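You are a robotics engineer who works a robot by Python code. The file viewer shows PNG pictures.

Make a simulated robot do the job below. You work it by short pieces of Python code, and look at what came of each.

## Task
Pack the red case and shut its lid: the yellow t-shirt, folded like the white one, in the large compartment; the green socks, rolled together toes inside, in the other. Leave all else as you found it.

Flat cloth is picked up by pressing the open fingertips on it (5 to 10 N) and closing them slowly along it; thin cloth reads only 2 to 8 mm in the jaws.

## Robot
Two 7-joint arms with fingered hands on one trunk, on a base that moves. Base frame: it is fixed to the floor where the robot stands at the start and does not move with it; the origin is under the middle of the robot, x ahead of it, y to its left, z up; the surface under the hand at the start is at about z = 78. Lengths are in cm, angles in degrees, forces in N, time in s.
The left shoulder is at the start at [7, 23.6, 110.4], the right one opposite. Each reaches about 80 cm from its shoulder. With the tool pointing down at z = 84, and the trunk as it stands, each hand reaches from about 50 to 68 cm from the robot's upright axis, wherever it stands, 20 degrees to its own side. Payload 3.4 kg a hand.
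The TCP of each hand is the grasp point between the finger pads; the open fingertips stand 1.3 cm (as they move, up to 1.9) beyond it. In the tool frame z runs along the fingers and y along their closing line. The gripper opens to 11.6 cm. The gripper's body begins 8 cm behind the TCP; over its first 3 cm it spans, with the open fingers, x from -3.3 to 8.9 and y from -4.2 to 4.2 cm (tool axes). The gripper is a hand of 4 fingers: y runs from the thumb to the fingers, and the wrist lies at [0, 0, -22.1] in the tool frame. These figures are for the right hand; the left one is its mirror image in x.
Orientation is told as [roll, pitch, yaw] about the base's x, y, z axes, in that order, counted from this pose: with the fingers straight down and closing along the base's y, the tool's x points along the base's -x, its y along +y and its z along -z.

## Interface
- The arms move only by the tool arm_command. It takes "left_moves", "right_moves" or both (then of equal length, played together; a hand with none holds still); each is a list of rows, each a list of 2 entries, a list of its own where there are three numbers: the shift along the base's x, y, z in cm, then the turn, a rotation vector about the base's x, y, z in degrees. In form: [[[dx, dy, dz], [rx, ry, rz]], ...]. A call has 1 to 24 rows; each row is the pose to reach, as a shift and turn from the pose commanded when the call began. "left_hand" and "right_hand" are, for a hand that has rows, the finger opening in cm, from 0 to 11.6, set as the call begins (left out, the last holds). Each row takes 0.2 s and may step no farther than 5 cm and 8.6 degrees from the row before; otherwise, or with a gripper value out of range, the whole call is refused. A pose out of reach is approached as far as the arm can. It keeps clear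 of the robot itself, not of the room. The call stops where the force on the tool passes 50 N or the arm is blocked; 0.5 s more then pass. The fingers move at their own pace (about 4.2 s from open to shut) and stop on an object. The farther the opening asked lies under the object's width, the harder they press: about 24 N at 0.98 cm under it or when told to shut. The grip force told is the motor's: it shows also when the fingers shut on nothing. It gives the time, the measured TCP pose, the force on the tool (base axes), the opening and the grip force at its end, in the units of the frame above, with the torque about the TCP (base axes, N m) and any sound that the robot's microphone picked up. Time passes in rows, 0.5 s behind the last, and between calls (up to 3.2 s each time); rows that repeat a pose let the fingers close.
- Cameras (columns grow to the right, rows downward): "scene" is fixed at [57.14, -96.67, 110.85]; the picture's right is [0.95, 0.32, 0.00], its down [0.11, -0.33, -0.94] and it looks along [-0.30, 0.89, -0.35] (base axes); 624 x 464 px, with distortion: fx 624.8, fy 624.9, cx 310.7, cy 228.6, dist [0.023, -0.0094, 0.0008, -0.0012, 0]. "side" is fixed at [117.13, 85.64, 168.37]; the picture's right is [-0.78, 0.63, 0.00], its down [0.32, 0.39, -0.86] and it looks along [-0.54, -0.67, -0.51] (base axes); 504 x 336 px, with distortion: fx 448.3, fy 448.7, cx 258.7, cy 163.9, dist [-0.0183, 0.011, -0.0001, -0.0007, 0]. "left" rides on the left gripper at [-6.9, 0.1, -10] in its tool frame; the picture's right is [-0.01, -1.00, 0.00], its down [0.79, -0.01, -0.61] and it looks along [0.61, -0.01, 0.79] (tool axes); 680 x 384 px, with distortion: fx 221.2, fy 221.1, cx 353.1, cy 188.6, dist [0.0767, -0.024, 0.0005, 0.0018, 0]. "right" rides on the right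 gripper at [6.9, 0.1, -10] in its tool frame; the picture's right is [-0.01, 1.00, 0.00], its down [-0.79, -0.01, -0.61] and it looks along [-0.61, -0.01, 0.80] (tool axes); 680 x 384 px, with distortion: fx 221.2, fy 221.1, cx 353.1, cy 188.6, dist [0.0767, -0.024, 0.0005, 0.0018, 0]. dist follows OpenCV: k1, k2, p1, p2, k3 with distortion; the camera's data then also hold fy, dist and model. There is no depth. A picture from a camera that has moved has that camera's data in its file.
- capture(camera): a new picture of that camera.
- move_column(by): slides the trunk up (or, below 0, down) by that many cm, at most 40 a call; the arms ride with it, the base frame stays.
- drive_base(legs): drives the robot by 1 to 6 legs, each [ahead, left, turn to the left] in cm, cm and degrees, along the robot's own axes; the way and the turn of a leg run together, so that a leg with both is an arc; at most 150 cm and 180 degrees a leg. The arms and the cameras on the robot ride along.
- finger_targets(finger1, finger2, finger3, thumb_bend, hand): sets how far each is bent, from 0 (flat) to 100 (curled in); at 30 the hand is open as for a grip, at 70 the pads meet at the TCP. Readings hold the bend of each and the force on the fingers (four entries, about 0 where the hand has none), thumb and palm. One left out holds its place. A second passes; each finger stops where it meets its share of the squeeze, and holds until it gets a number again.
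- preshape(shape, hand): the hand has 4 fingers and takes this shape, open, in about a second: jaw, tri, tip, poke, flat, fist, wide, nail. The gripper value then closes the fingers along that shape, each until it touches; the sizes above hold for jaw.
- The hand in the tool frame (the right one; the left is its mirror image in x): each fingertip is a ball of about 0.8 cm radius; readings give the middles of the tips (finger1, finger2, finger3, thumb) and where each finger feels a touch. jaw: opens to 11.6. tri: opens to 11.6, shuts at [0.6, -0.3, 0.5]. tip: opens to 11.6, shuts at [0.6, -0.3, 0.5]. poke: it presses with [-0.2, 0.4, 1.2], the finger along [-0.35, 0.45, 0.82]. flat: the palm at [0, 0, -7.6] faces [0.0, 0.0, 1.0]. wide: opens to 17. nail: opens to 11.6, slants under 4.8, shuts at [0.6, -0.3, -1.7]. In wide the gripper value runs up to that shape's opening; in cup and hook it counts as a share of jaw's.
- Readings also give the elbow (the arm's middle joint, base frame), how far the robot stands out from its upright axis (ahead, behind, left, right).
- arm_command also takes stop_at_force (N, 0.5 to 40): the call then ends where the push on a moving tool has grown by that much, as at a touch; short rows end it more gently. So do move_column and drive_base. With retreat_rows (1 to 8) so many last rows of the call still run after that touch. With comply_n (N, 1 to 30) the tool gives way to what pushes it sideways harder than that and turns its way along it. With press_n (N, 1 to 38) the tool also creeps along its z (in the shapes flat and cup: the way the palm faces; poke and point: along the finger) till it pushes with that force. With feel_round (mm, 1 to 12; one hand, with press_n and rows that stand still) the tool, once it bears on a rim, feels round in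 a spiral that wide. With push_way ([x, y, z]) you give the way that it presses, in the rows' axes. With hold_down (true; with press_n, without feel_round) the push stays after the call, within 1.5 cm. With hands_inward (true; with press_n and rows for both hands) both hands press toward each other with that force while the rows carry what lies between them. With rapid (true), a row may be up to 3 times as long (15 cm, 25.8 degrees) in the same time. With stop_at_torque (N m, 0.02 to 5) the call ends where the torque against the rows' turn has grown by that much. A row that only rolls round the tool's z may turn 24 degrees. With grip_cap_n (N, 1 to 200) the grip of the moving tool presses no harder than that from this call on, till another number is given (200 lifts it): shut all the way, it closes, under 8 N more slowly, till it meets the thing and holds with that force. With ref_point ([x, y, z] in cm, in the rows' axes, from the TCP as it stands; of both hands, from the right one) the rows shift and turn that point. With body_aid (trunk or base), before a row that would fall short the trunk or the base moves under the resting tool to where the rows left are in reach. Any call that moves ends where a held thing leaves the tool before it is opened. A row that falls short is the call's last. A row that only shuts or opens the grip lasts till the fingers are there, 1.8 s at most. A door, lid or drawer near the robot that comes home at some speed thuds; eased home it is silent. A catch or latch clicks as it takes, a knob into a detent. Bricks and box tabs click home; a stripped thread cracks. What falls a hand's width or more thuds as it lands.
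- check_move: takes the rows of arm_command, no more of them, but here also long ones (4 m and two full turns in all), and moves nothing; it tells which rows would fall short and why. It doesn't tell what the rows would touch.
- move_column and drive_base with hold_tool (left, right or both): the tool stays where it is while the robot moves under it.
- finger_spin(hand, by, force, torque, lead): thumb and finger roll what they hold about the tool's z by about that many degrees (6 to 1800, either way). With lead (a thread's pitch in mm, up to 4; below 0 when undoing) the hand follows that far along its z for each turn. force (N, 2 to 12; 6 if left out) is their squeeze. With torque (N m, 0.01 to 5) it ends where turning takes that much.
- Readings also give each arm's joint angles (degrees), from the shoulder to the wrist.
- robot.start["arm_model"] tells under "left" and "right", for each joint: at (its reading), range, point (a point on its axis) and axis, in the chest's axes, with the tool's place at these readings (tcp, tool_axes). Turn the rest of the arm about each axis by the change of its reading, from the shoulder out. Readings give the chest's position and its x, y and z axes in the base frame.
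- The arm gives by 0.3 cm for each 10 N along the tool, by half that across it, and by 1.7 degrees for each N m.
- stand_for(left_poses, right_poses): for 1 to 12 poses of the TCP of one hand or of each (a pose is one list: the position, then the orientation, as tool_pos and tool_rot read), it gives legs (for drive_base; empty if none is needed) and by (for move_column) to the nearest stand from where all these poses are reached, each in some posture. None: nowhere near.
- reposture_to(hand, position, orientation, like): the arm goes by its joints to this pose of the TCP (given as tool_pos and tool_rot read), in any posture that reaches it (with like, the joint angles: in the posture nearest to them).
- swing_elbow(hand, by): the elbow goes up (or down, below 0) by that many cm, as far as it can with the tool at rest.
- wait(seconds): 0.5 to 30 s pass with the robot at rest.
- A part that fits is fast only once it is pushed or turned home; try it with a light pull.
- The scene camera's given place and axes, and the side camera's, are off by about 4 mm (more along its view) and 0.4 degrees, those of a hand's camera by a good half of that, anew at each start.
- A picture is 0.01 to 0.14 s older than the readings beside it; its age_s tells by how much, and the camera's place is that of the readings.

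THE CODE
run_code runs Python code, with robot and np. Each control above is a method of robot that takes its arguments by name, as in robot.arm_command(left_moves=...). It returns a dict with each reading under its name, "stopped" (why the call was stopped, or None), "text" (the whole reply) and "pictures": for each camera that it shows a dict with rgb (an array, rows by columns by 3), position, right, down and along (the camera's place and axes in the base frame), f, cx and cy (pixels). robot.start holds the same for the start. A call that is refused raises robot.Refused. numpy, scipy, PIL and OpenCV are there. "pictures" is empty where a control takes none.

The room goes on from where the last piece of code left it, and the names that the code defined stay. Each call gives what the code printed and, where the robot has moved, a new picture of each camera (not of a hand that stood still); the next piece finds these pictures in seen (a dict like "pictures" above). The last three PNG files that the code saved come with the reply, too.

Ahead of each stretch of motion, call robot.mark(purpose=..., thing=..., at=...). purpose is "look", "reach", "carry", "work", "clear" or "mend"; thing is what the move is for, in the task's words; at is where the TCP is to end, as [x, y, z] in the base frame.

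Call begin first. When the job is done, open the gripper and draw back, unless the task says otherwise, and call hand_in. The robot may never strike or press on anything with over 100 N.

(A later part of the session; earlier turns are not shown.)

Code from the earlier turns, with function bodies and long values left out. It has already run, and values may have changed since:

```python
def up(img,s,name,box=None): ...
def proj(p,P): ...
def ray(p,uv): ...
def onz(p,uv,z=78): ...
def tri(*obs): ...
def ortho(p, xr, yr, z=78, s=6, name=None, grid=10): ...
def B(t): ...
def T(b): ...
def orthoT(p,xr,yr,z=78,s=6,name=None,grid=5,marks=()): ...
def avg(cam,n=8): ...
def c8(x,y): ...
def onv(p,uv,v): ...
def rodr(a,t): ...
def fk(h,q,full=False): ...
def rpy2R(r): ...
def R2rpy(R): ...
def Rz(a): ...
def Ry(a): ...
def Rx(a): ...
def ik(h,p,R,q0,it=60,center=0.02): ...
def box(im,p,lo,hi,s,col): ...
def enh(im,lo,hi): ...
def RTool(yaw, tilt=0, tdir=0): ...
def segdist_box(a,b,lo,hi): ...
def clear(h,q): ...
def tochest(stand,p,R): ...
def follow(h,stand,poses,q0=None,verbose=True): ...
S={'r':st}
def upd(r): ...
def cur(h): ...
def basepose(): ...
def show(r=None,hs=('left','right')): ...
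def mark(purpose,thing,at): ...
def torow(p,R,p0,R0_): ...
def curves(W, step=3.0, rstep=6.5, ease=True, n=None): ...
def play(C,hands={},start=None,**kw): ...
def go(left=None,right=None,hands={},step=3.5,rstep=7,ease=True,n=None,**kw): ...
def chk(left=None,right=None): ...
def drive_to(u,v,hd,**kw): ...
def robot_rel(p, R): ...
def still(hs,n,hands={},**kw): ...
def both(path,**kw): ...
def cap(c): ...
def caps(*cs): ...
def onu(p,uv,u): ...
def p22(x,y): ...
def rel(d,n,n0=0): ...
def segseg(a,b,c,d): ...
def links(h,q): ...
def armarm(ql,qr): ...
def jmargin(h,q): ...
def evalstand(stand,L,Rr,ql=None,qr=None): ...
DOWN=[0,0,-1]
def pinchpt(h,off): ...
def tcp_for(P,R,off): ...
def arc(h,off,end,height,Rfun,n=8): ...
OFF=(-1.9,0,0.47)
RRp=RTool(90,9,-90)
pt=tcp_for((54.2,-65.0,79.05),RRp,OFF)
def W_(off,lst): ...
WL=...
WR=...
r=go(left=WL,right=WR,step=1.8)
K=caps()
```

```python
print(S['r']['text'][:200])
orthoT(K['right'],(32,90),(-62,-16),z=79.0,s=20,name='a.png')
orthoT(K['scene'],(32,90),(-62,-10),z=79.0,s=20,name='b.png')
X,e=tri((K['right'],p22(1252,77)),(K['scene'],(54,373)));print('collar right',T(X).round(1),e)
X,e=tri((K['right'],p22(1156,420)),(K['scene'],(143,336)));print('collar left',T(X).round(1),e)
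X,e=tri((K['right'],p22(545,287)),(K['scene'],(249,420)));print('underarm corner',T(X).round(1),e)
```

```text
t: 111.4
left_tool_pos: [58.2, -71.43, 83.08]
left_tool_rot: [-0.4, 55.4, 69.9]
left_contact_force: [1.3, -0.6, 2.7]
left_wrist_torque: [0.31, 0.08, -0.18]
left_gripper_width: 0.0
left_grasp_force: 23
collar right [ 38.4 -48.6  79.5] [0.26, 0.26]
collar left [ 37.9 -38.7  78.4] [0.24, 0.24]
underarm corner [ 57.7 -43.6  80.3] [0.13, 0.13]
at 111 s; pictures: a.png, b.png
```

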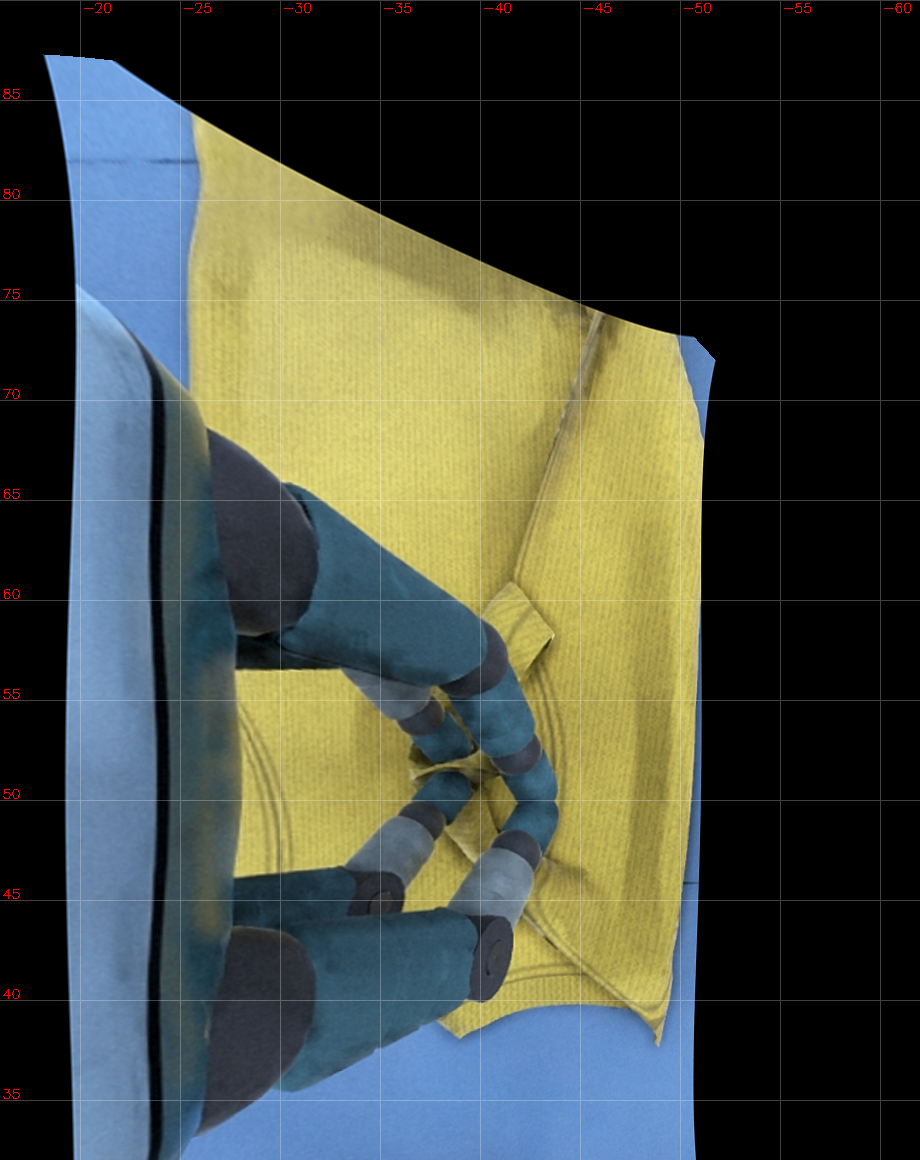

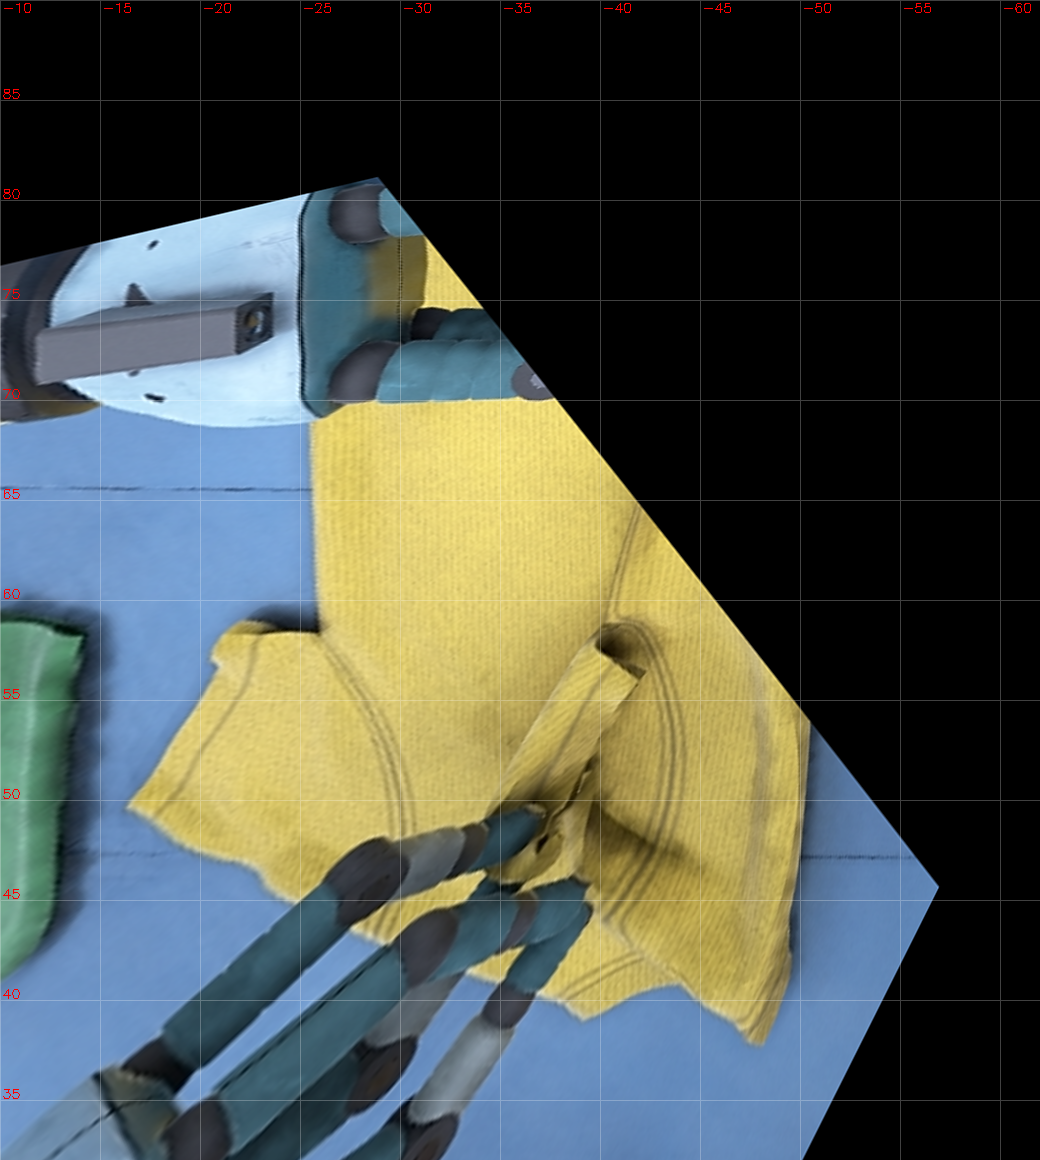

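```python
mark('mend','yellow t-shirt',(50.5,-48,82))
WL=W_(OFF,[((78.8,-49.5,84),RTool(90,58,-90)),((78.6,-54,85.5),RTool(90,62,-90)),((78.6,-57.5,85),RTool(90,62,-90))])
WR=W_(OFF,[((50.8,-44,89),RTool(90,22,-90)),((50.6,-52,93),RTool(90,26,-90)),((50.4,-59,91.5),RTool(90,30,-90))])
WL2=W_(OFF,[((78.7,-54.5,85),RTool(90,62,-90)),((78.8,-52,83.5),RTool(90,59,-90)),((78.8,-51.3,81.2),RTool(90,55,-90))])
WR2=W_(OFF,[((50.4,-53,91),RTool(90,30,-90)),((50.4,-48,87),RTool(90,30,-90)),((50.4,-46.4,81.3),RTool(90,28,-90))])
r=chk(left=WL+WL2,right=WR+WR2)
r=go(left=WL,right=WR,step=2.2)
show()
K=caps()
orthoT(K['scene'],(32,90),(-62,-10),z=78.7,s=20,name='b.png')
orthoT(K['right'],(32,90),(-66,-16),z=78.7,s=20,name='a.png')
```

```text
every row is in reach
left fingertips at the last pose, as now bent (base frame): [[56.0, -74.4, 81.2], [55.5, -76.5, 84.3], [56.4, -76.8, 84.3], [57.4, -75.0, 81.3]]
right fingertips at the last pose, as now bent (base frame): [[29.8, -63.4, 83.1], [31.7, -60.5, 81.4], [33.2, -61.0, 81.4], [30.7, -63.5, 83.2]]
t 114.5 stopped None base [ 18.2 -41.9 -19.8 117.1]
  left [ 78.57 -57.98  86.9 ] rpy [ 0.2 62.2 90.6] F [1.2 0.2 1.8] w 0.0 g 24.0 ff [0.0, 0.0, 0.1, 0.0, 0.1, 0.1] q [ 59  32 -73  64 -52  40  14] el [ 57. -18. 105.]
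  right [ 50.44 -60.45  92.85] rpy [ 0.2 29.7 90.5] F [0.2 6.3 3.1] w 0.0 g 23.5 ff [0.1, 0.1, 0.0, 0.0, 0.0, 0.0] q [ 105    8 -110  110  -88   97   79] el [ 42. -77. 123.]
at 115 s; pictures: scene, right, left, side, b.png, a.png
```

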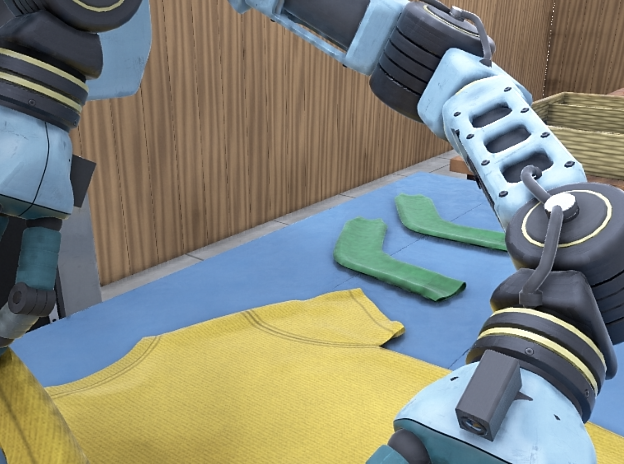

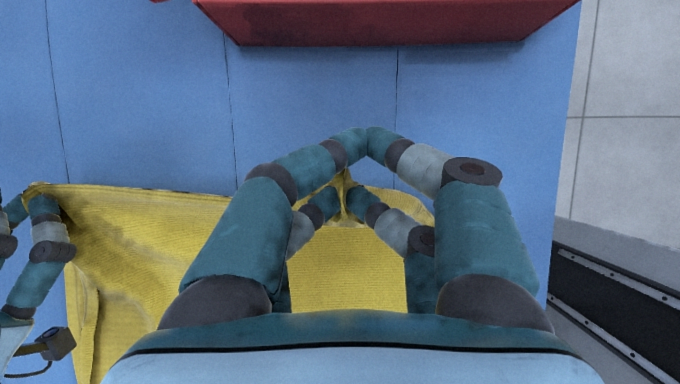

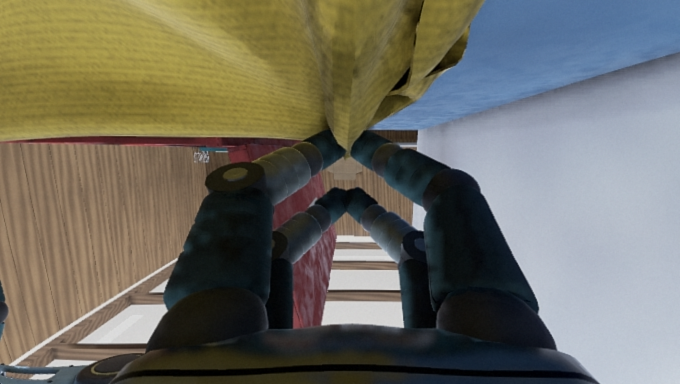

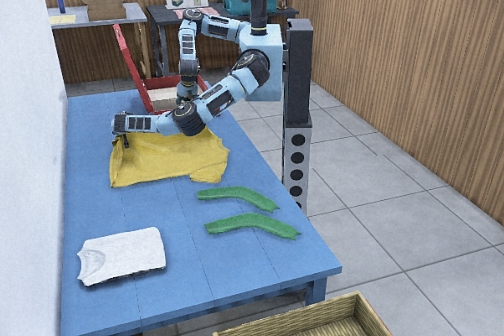

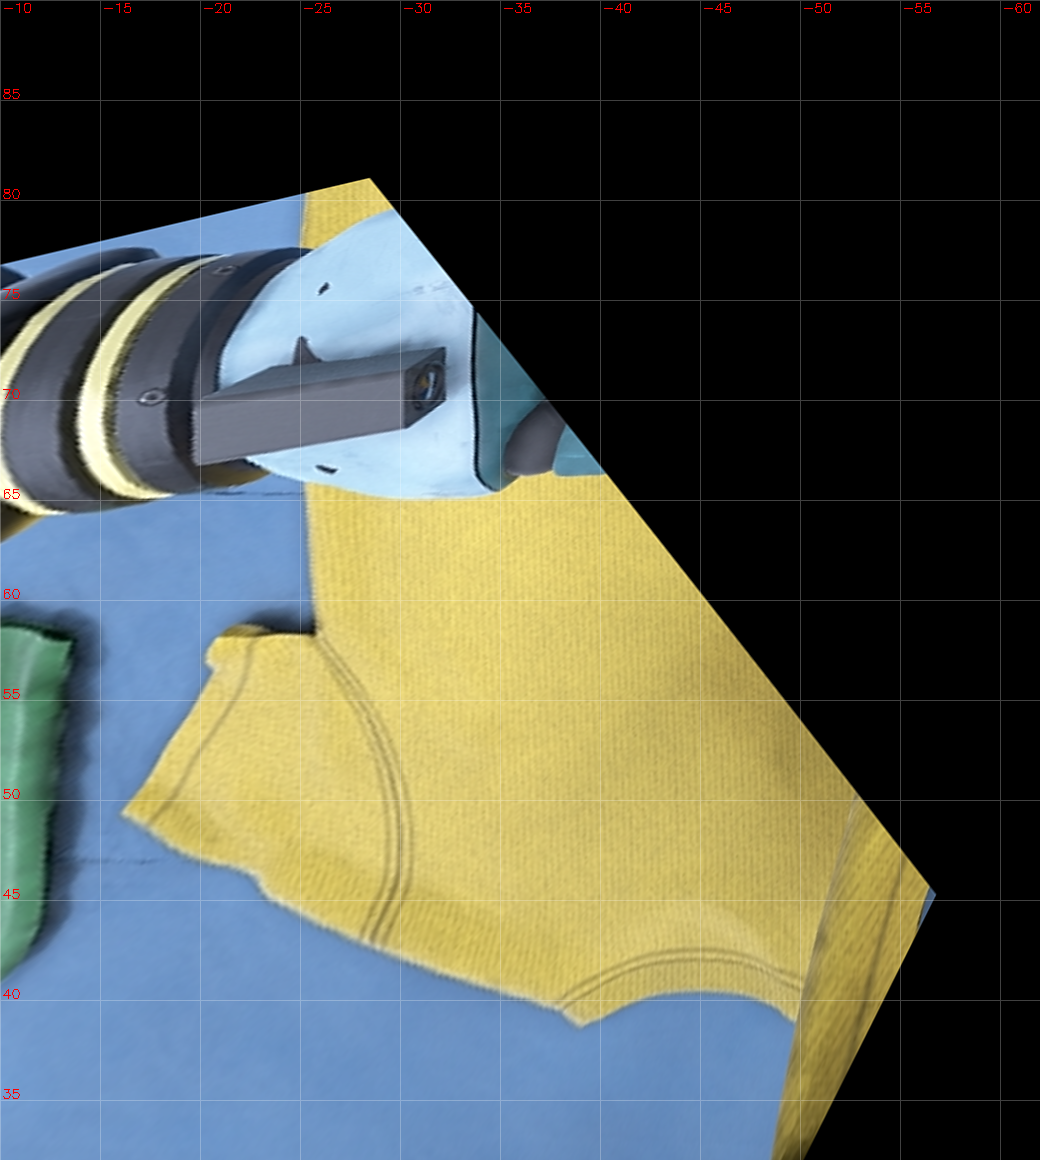

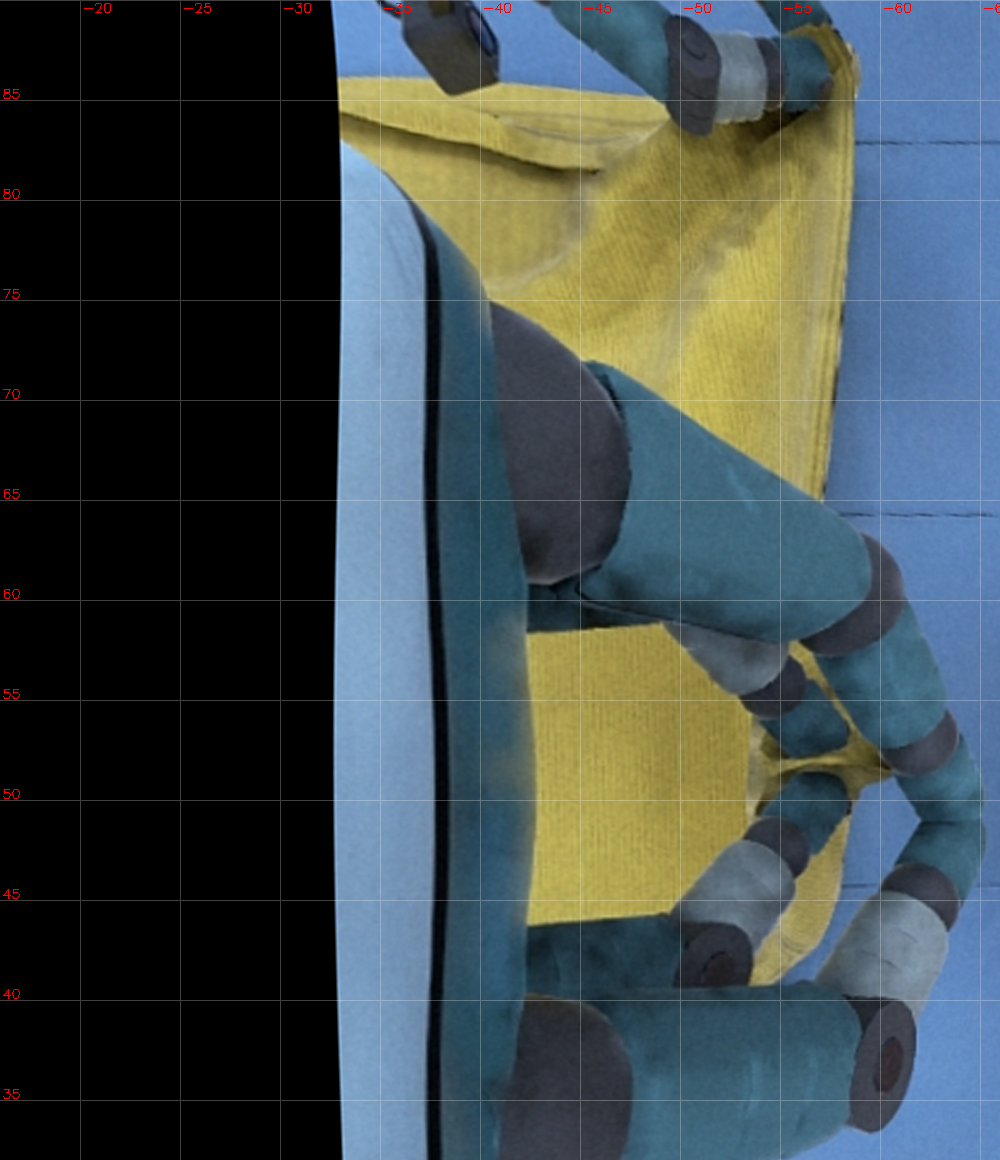

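```python
WR2=W_(OFF,[((50.4,-53.3,90.7),RTool(90,30,-90)),((50.4,-48.4,86.8),RTool(90,30,-90)),((50.4,-46.6,81.3),RTool(90,28,-90))])
mark('work','yellow t-shirt',WR2[-1][0])
r=go(left=WL2,right=WR2,step=1.8)
show()
K=caps()
orthoT(K['right'],(32,90),(-66,-16),z=79.2,s=20,name='a.png')
```

```text
t 117.9 stopped None base [ 18.2 -41.9 -19.8 117. ]
  left [ 78.81 -51.96  83.02] rpy [ 0.2 54.8 89.9] F [ 0.7 -0.2  2.4] w 0.0 g 24.2 ff [0.0, 0.1, 0.0, 0.0, 0.0, 0.1] q [ 59  38 -77  65 -54  43  14] el [ 57. -15. 106.]
  right [ 50.42 -48.    82.59] rpy [ 0.1 28.2 89.8] F [0.5 6.4 3.1] w 0.0 g 24.0 ff [0.0, 0.0, 0.1, 0.0, 0.1, 0.0] q [  89  -18 -116   85  -92   93   84] el [ 44. -65. 115.]
at 118 s; pictures: scene, right, left, side, a.png
```

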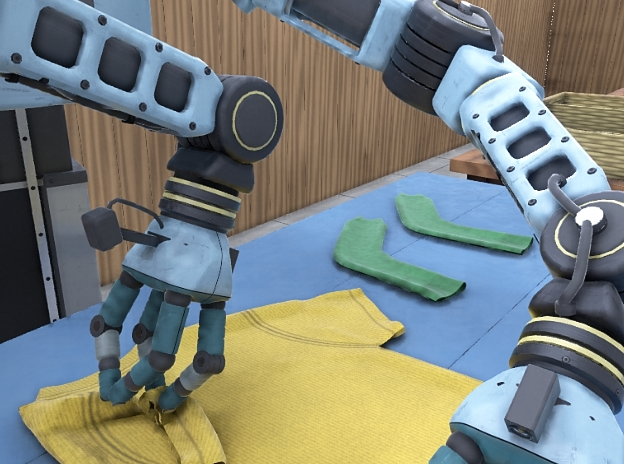

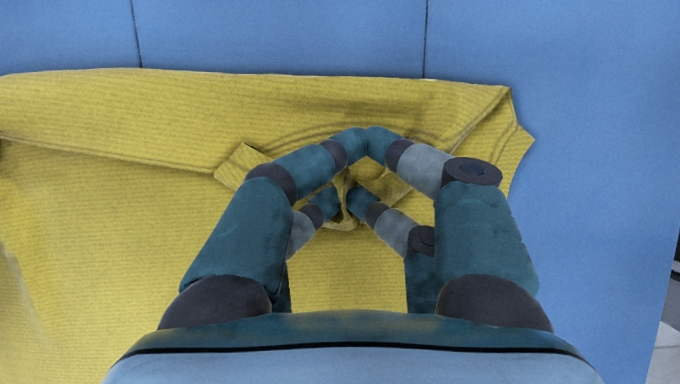

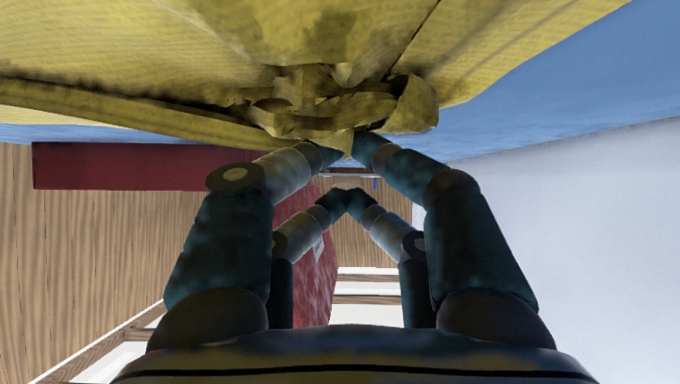

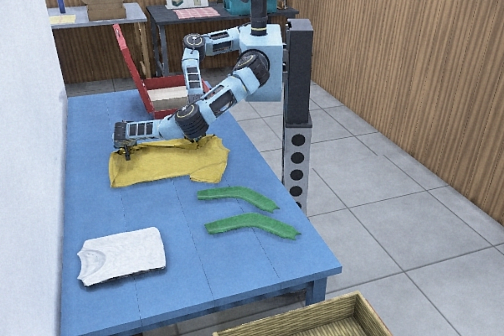

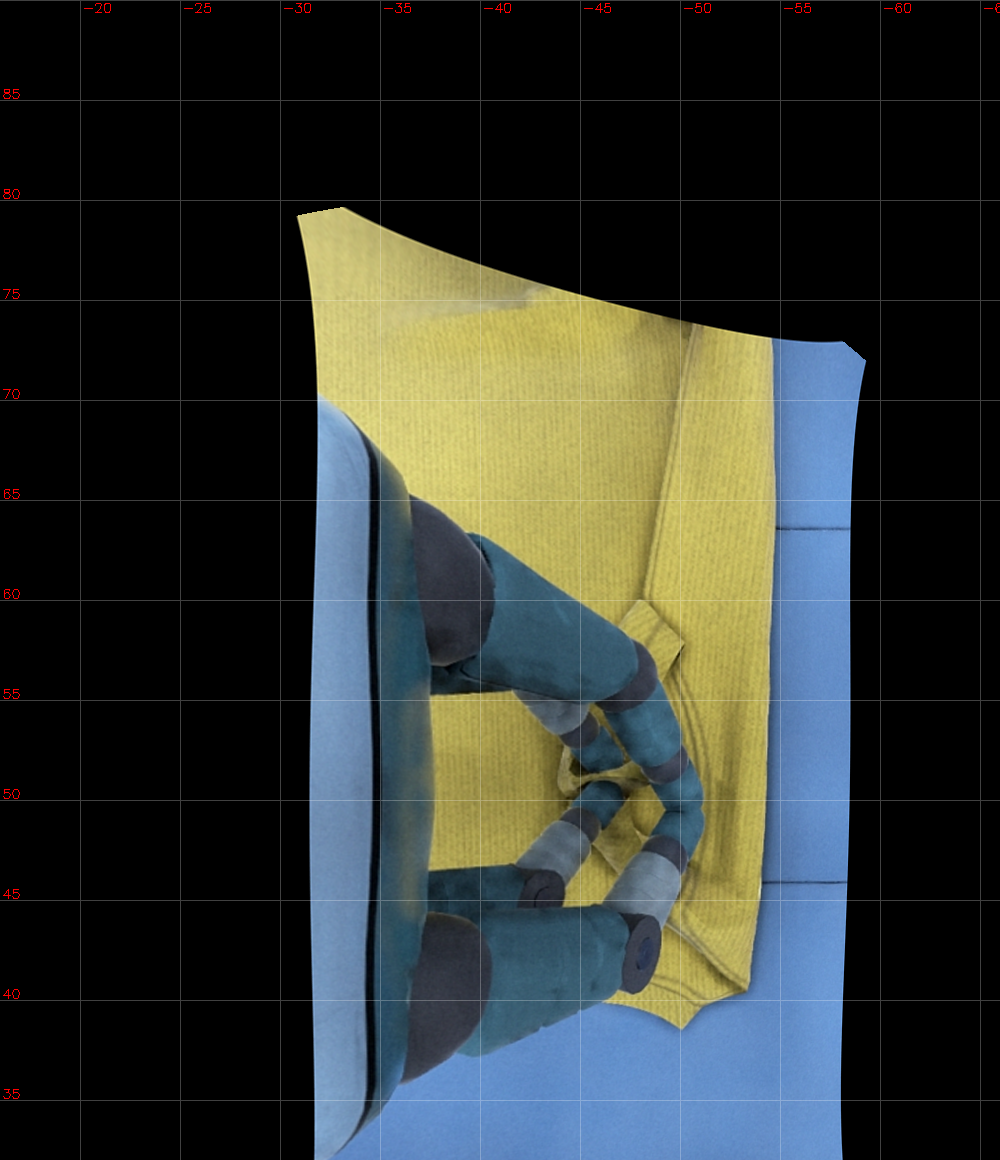

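```python
mark('clear','yellow t-shirt',(49,-50,91))
pl,Rl=cur('left');pr,Rr=cur('right')
r=go(left=[(pl+[0,1.8,0],Rl)],right=[(pr+[0,0.8,-0.2],Rr)],n=3)
r=still(('left','right'),3,hands={'left':3.5,'right':3.5})
pl,Rl=cur('left');pr,Rr=cur('right')
r=go(left=[(pl+[0,2,2.5],Rl),(pl+[-1,4,8],RTool(90,30,-90)),((76,-42,92),RTool(90,8,-90))],right=[(pr+[0,1,3],Rr),(pr+[-1,-1,7],RTool(90,18,-90)),((49,-50,91),RTool(90,8,-90))],step=2.5)
show()
K=caps()
orthoT(K['right'],(32,90),(-66,-16),z=79.2,s=20,name='a.png')
orthoT(K['left'],(32,92),(-66,-16),z=79.2,s=20,name='b.png')
up(K['left']['rgb'],2.2,'c.png')
```

```text
t 123.1 stopped None base [ 18.2 -41.9 -19.8 117.5]
  left [ 76.03 -41.93  91.95] rpy [-0.1  8.4 90. ] F [ 1.4 -1.2  2. ] w 3.54 g 0.0 ff [0.0, 0.1, 0.0, 0.0, 0.0, 0.0] q [ 91  44 -97  86 -85  76  61] el [ 59. -13. 117.]
  right [ 49.03 -49.96  91.01] rpy [ 0.1  7.9 90.1] F [1.5 6.6 2.9] w 3.5 g 0.1 ff [0.0, 0.0, 0.1, 0.0, 0.0, 0.1] q [  96    6 -102  110  -90   85   84] el [ 42. -76. 120.]
at 123 s; pictures: scene, right, left, side, a.png, b.png, c.png
```

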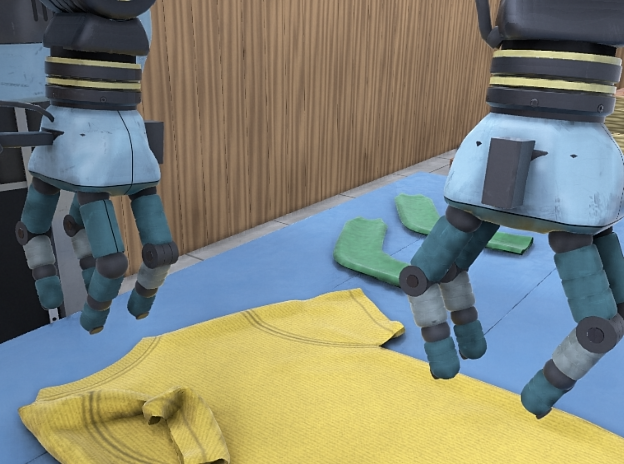

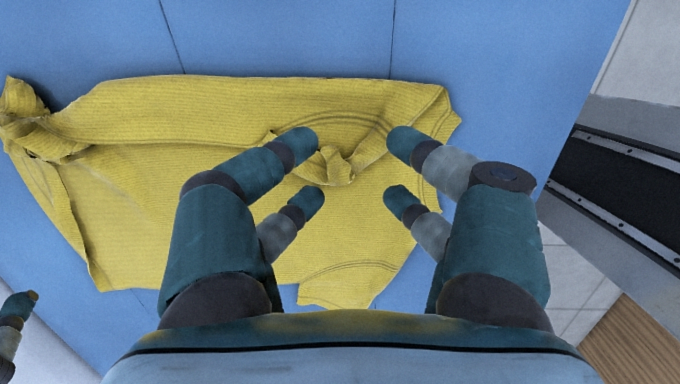

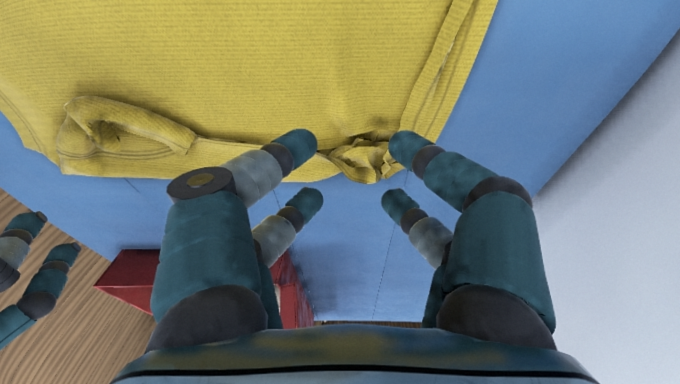

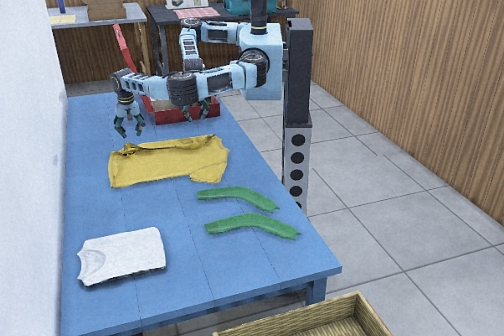

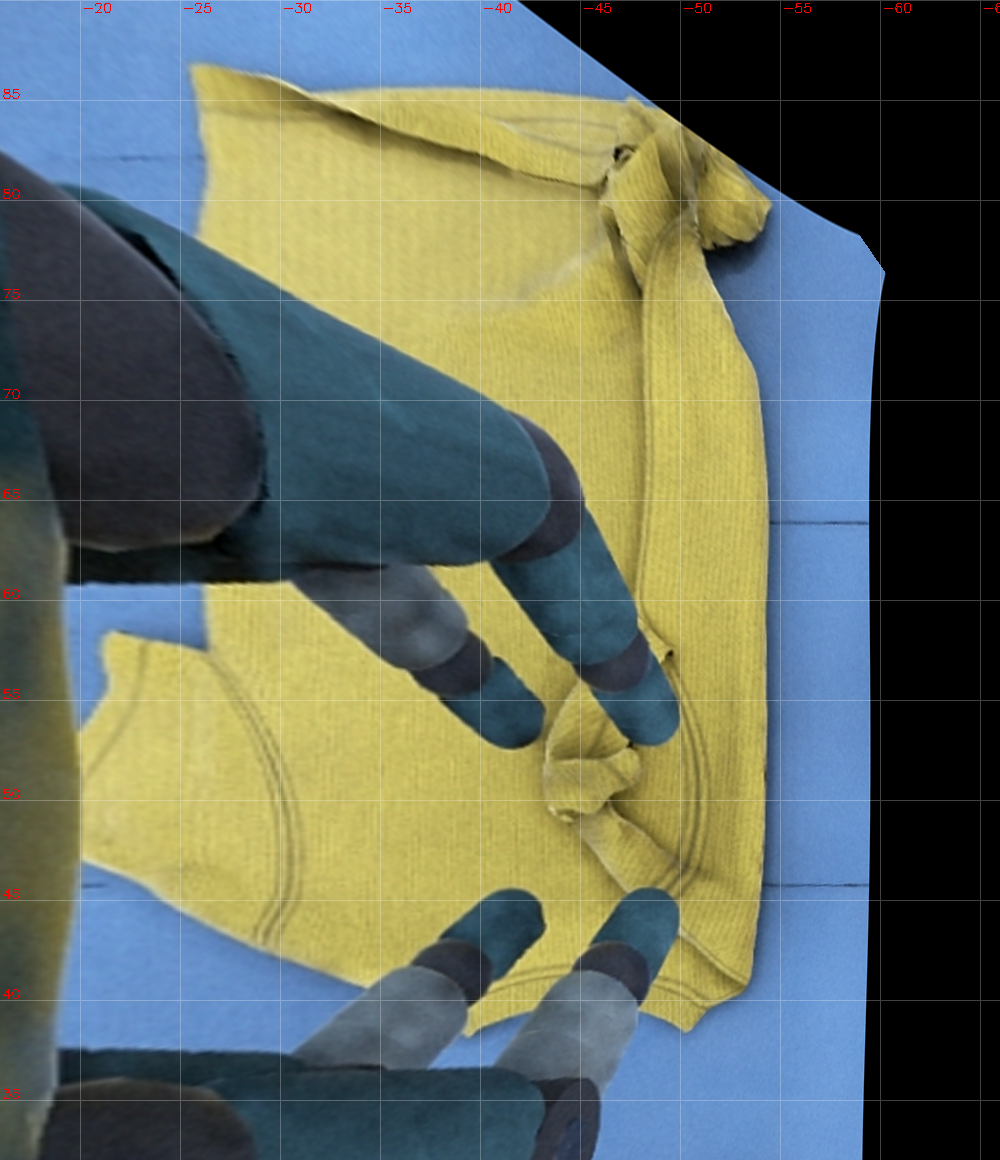

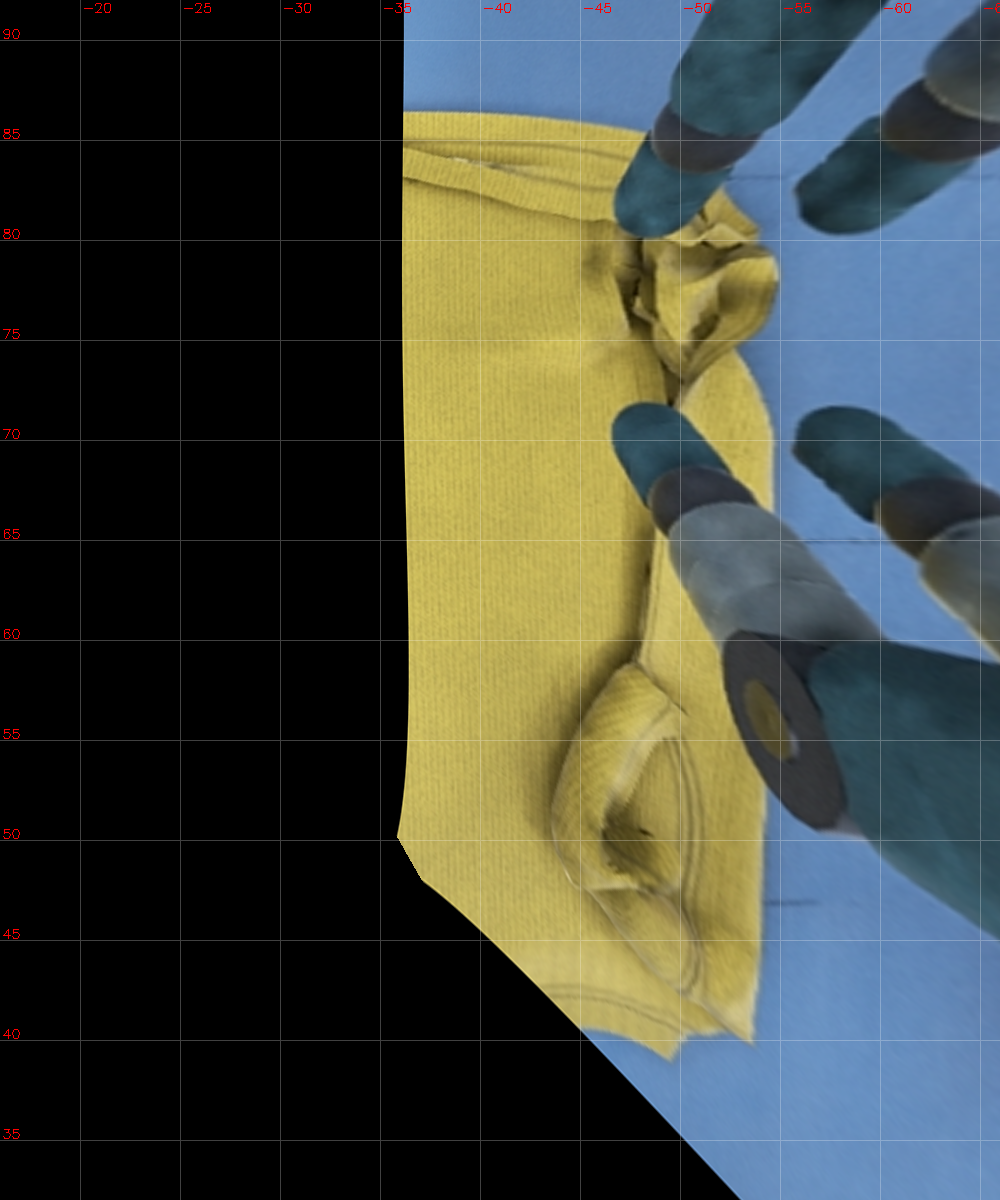

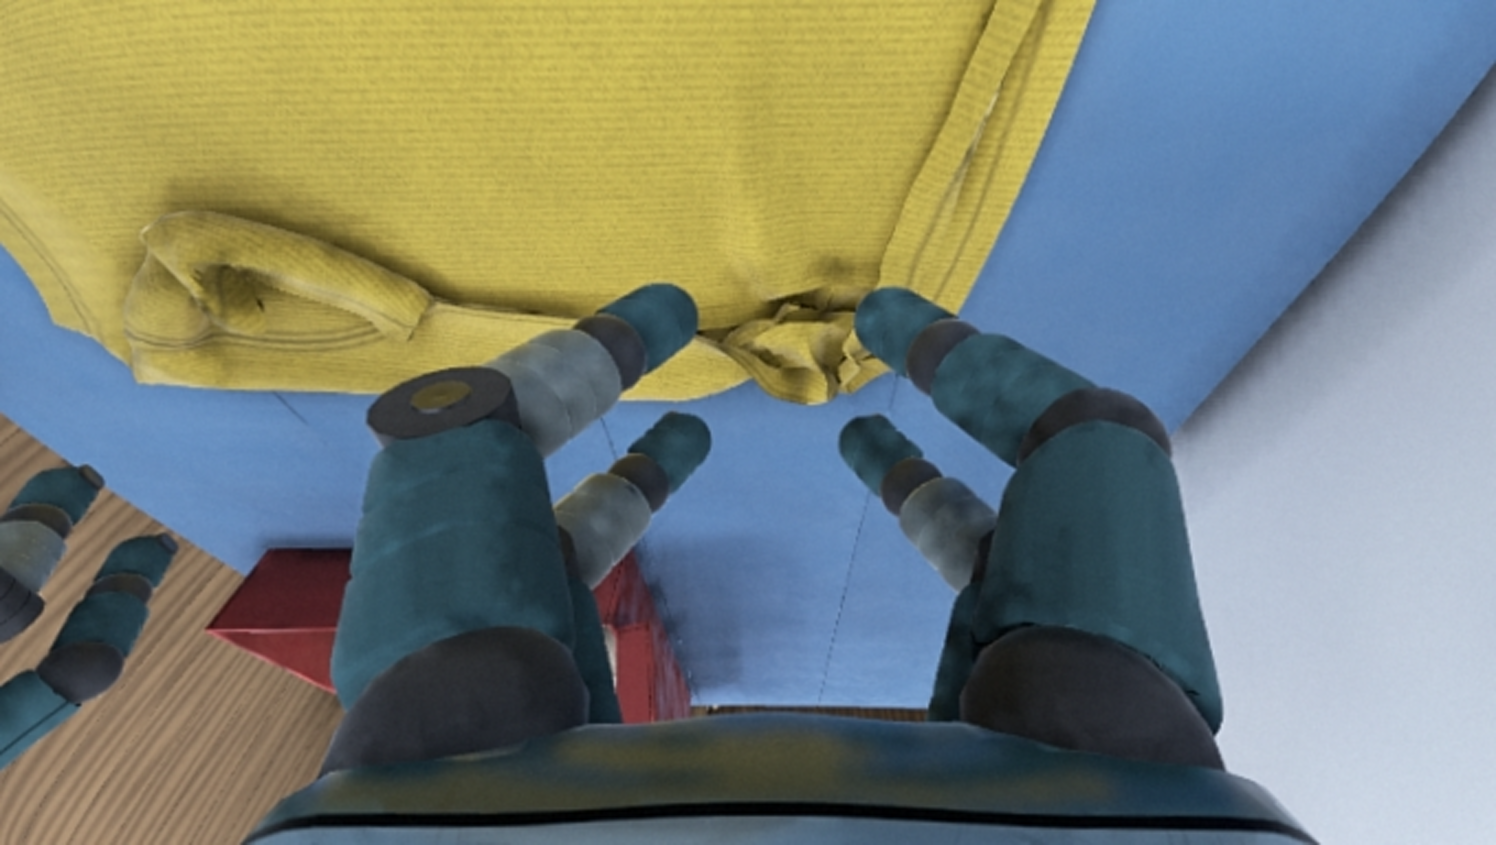

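```python
up(K['left']['rgb'],12,'a.png',(305,110,425,200))
up(K['right']['rgb'],11,'b.png',(0,60,120,180))
up(K['side']['rgb'],11,'c.png',(100,120,240,200))
```

```text
at 123 s; pictures: a.png, b.png, c.png
```

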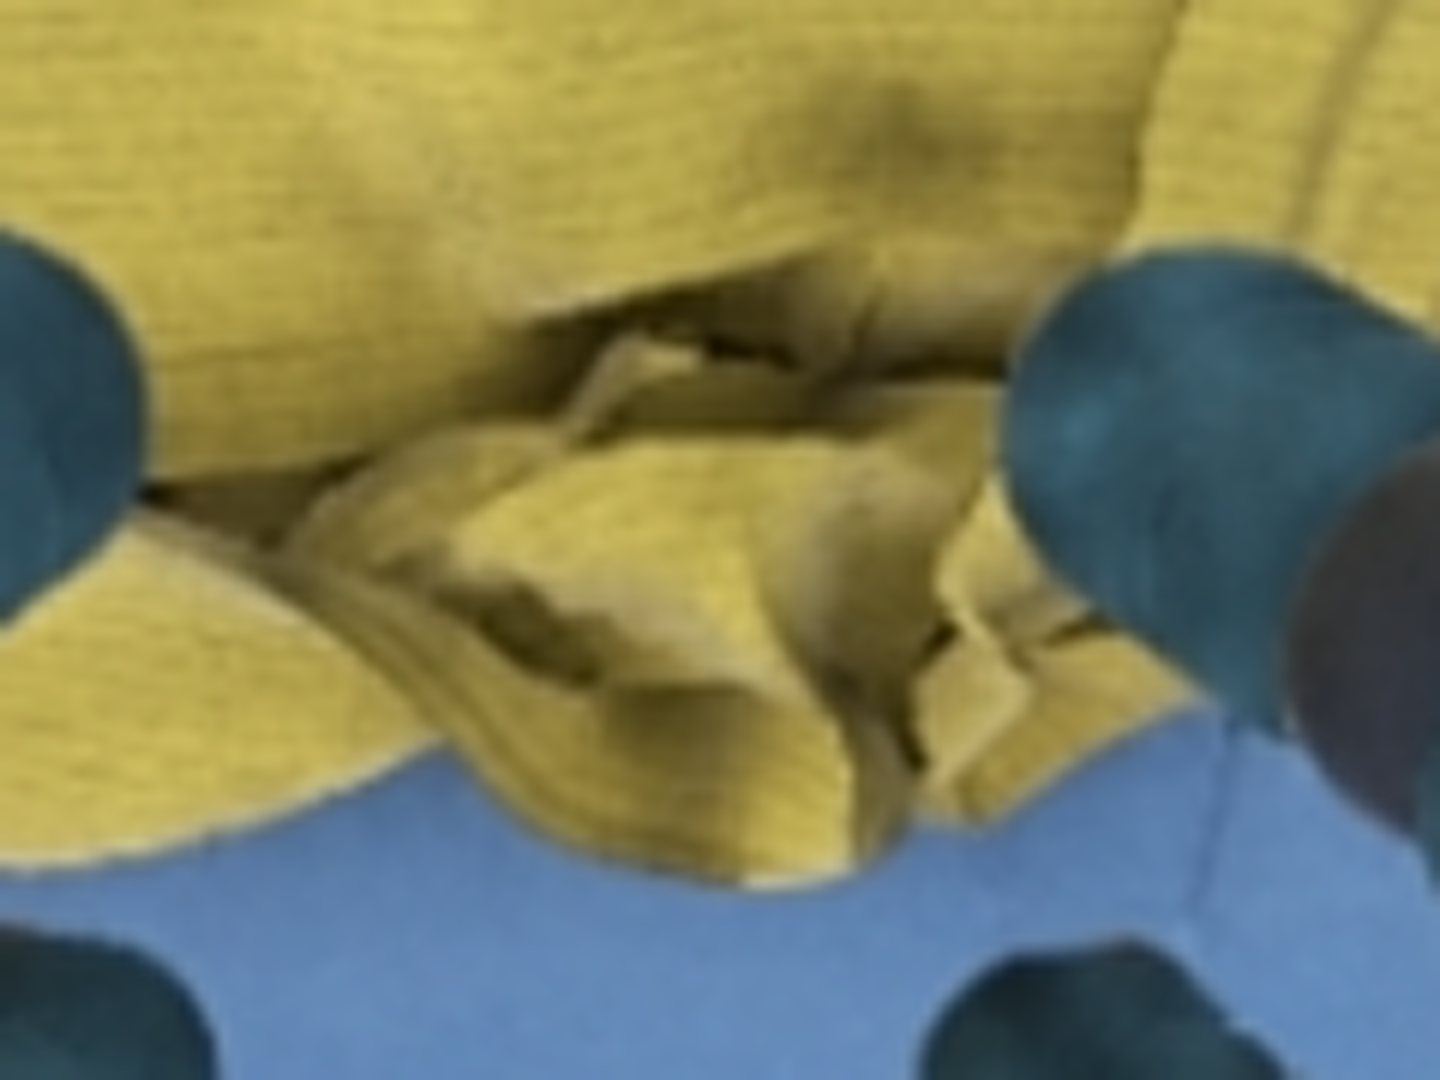

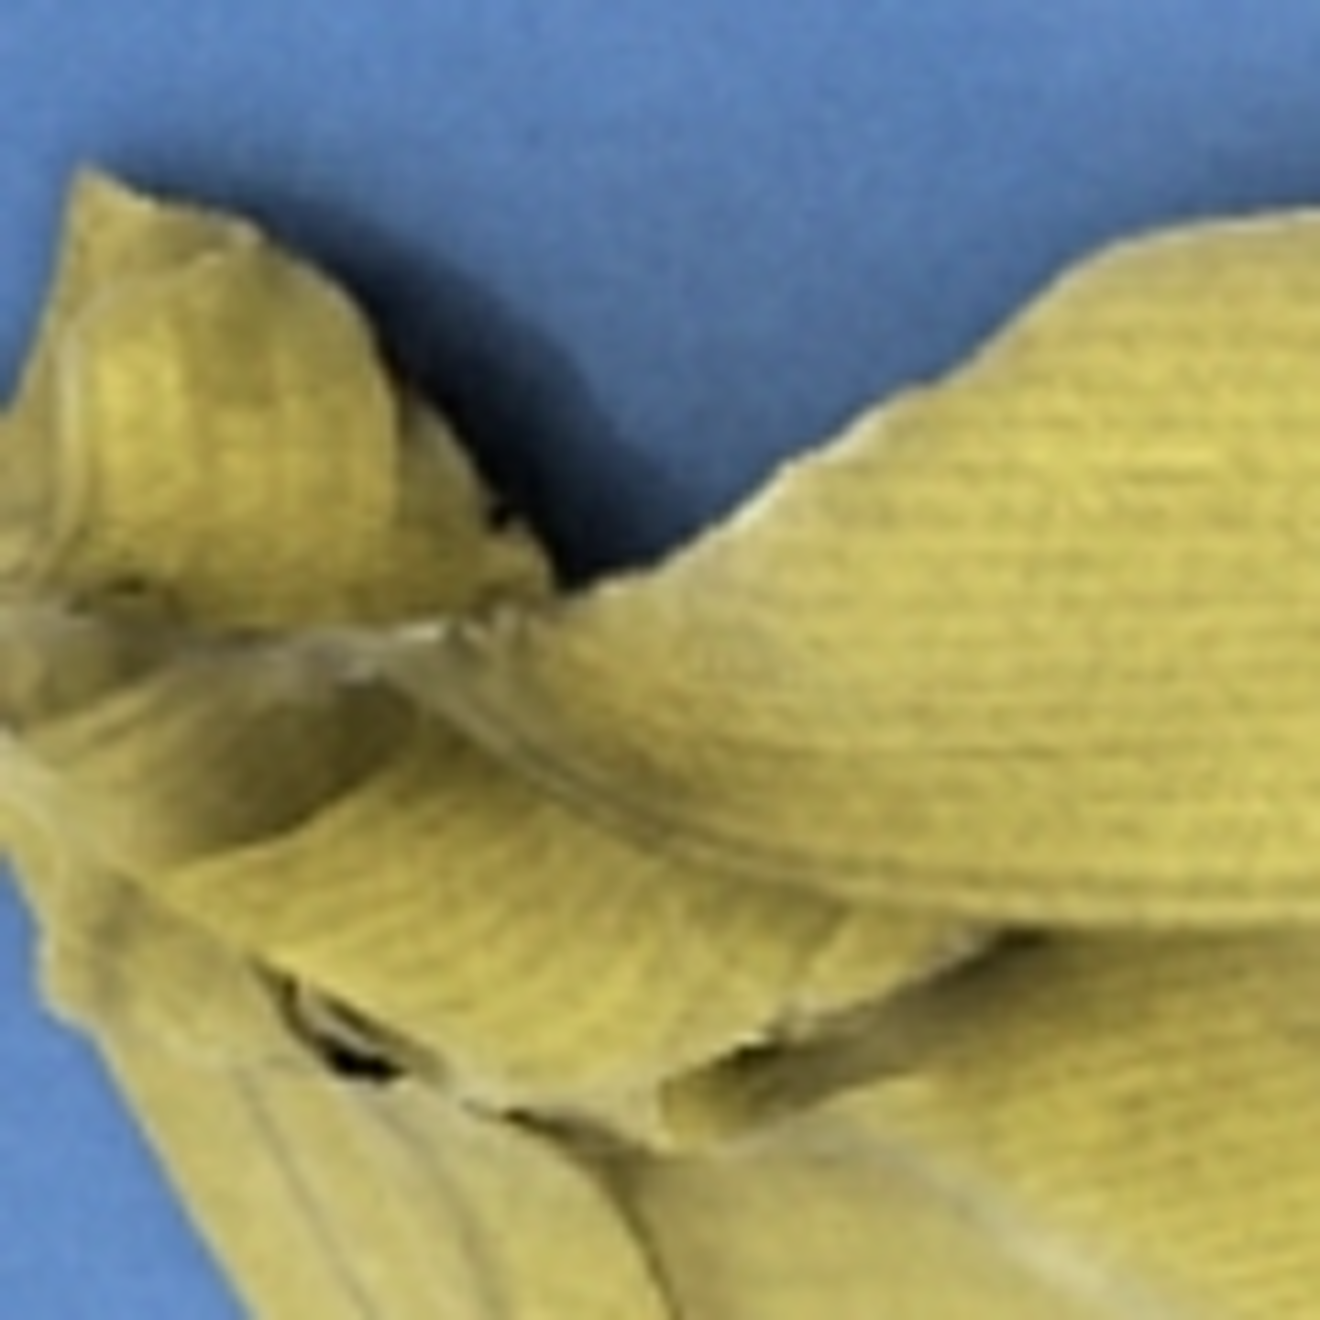

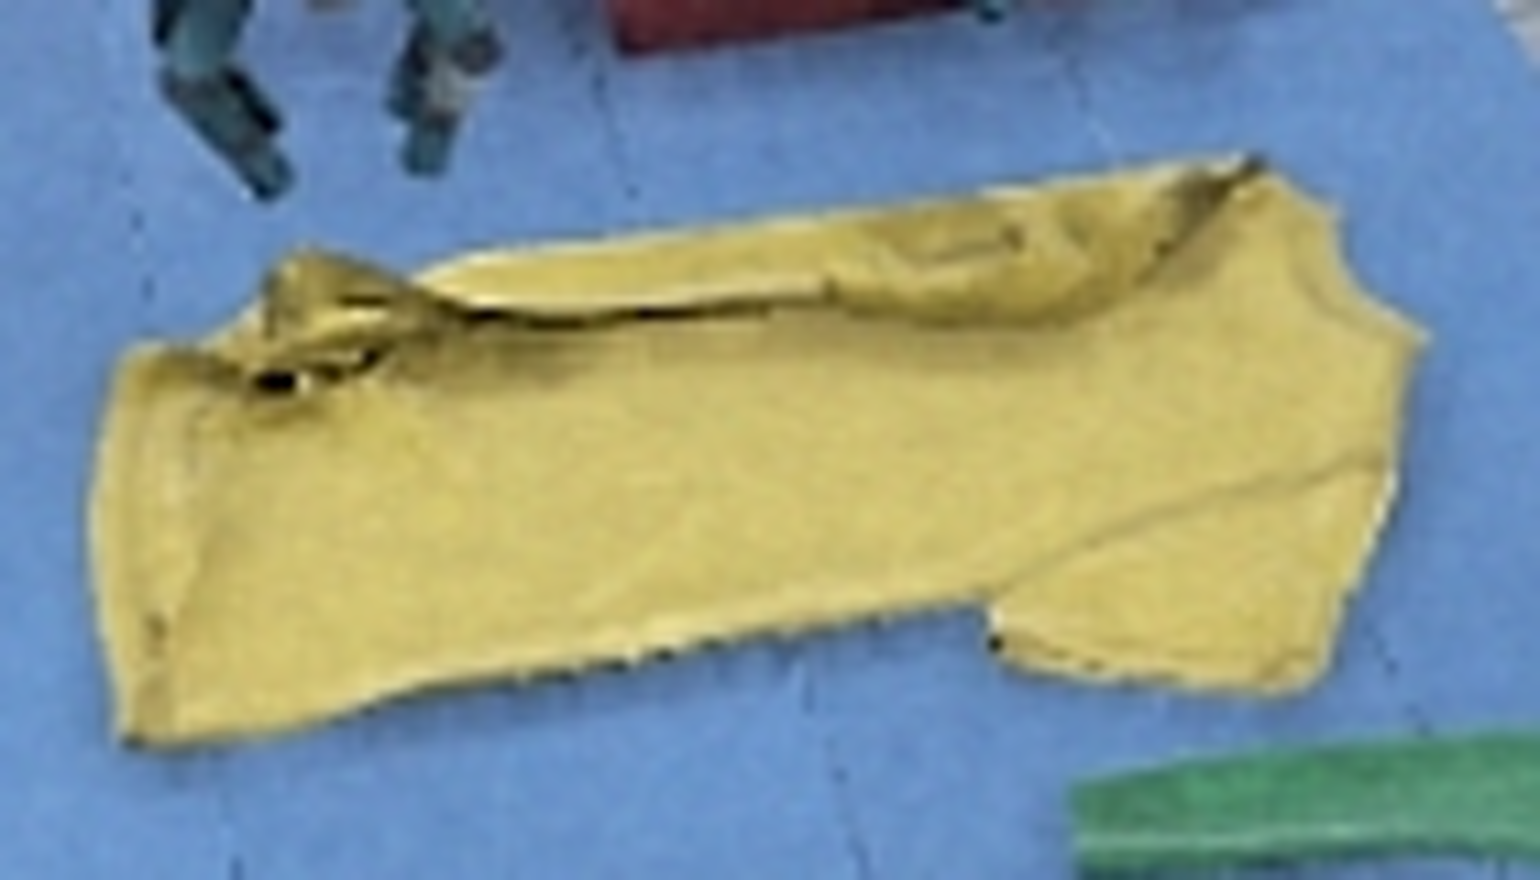

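```python
def tr(name,*obs):
    X,e=tri(*obs);print(name,T(X).round(1),e);return T(X)
tr('hem corner',(K['right'],(7.3,75.2)),(K['left'],(385.8,178.3)))
tr('lump top',(K['right'],(400/11-.5,60+645/11-.5)),(K['left'],(305+650/12-.5,110+865/12-.5)))
tr('lump top2',(K['side'],(100+310/11-.5,120+250/11-.5)),(K['left'],(305+800/12-.5,110+885/12-.5)))
up(K['right']['rgb'],9,'a.png',(250,90,410,200))
up(K['left']['rgb'],9,'b.png',(50,80,210,190))
up(K['scene']['rgb'],6,'c.png',(10,360,250,464))
```

```text
hem corner [ 80.6 -54.5  78.6] [0.01, 0.01]
lump top [ 76.5 -51.5  81.8] [0.49, 0.49]
lump top2 [ 78.  -50.3  83.8] [0.01, 0.01]
at 123 s; pictures: a.png, b.png, c.png
```

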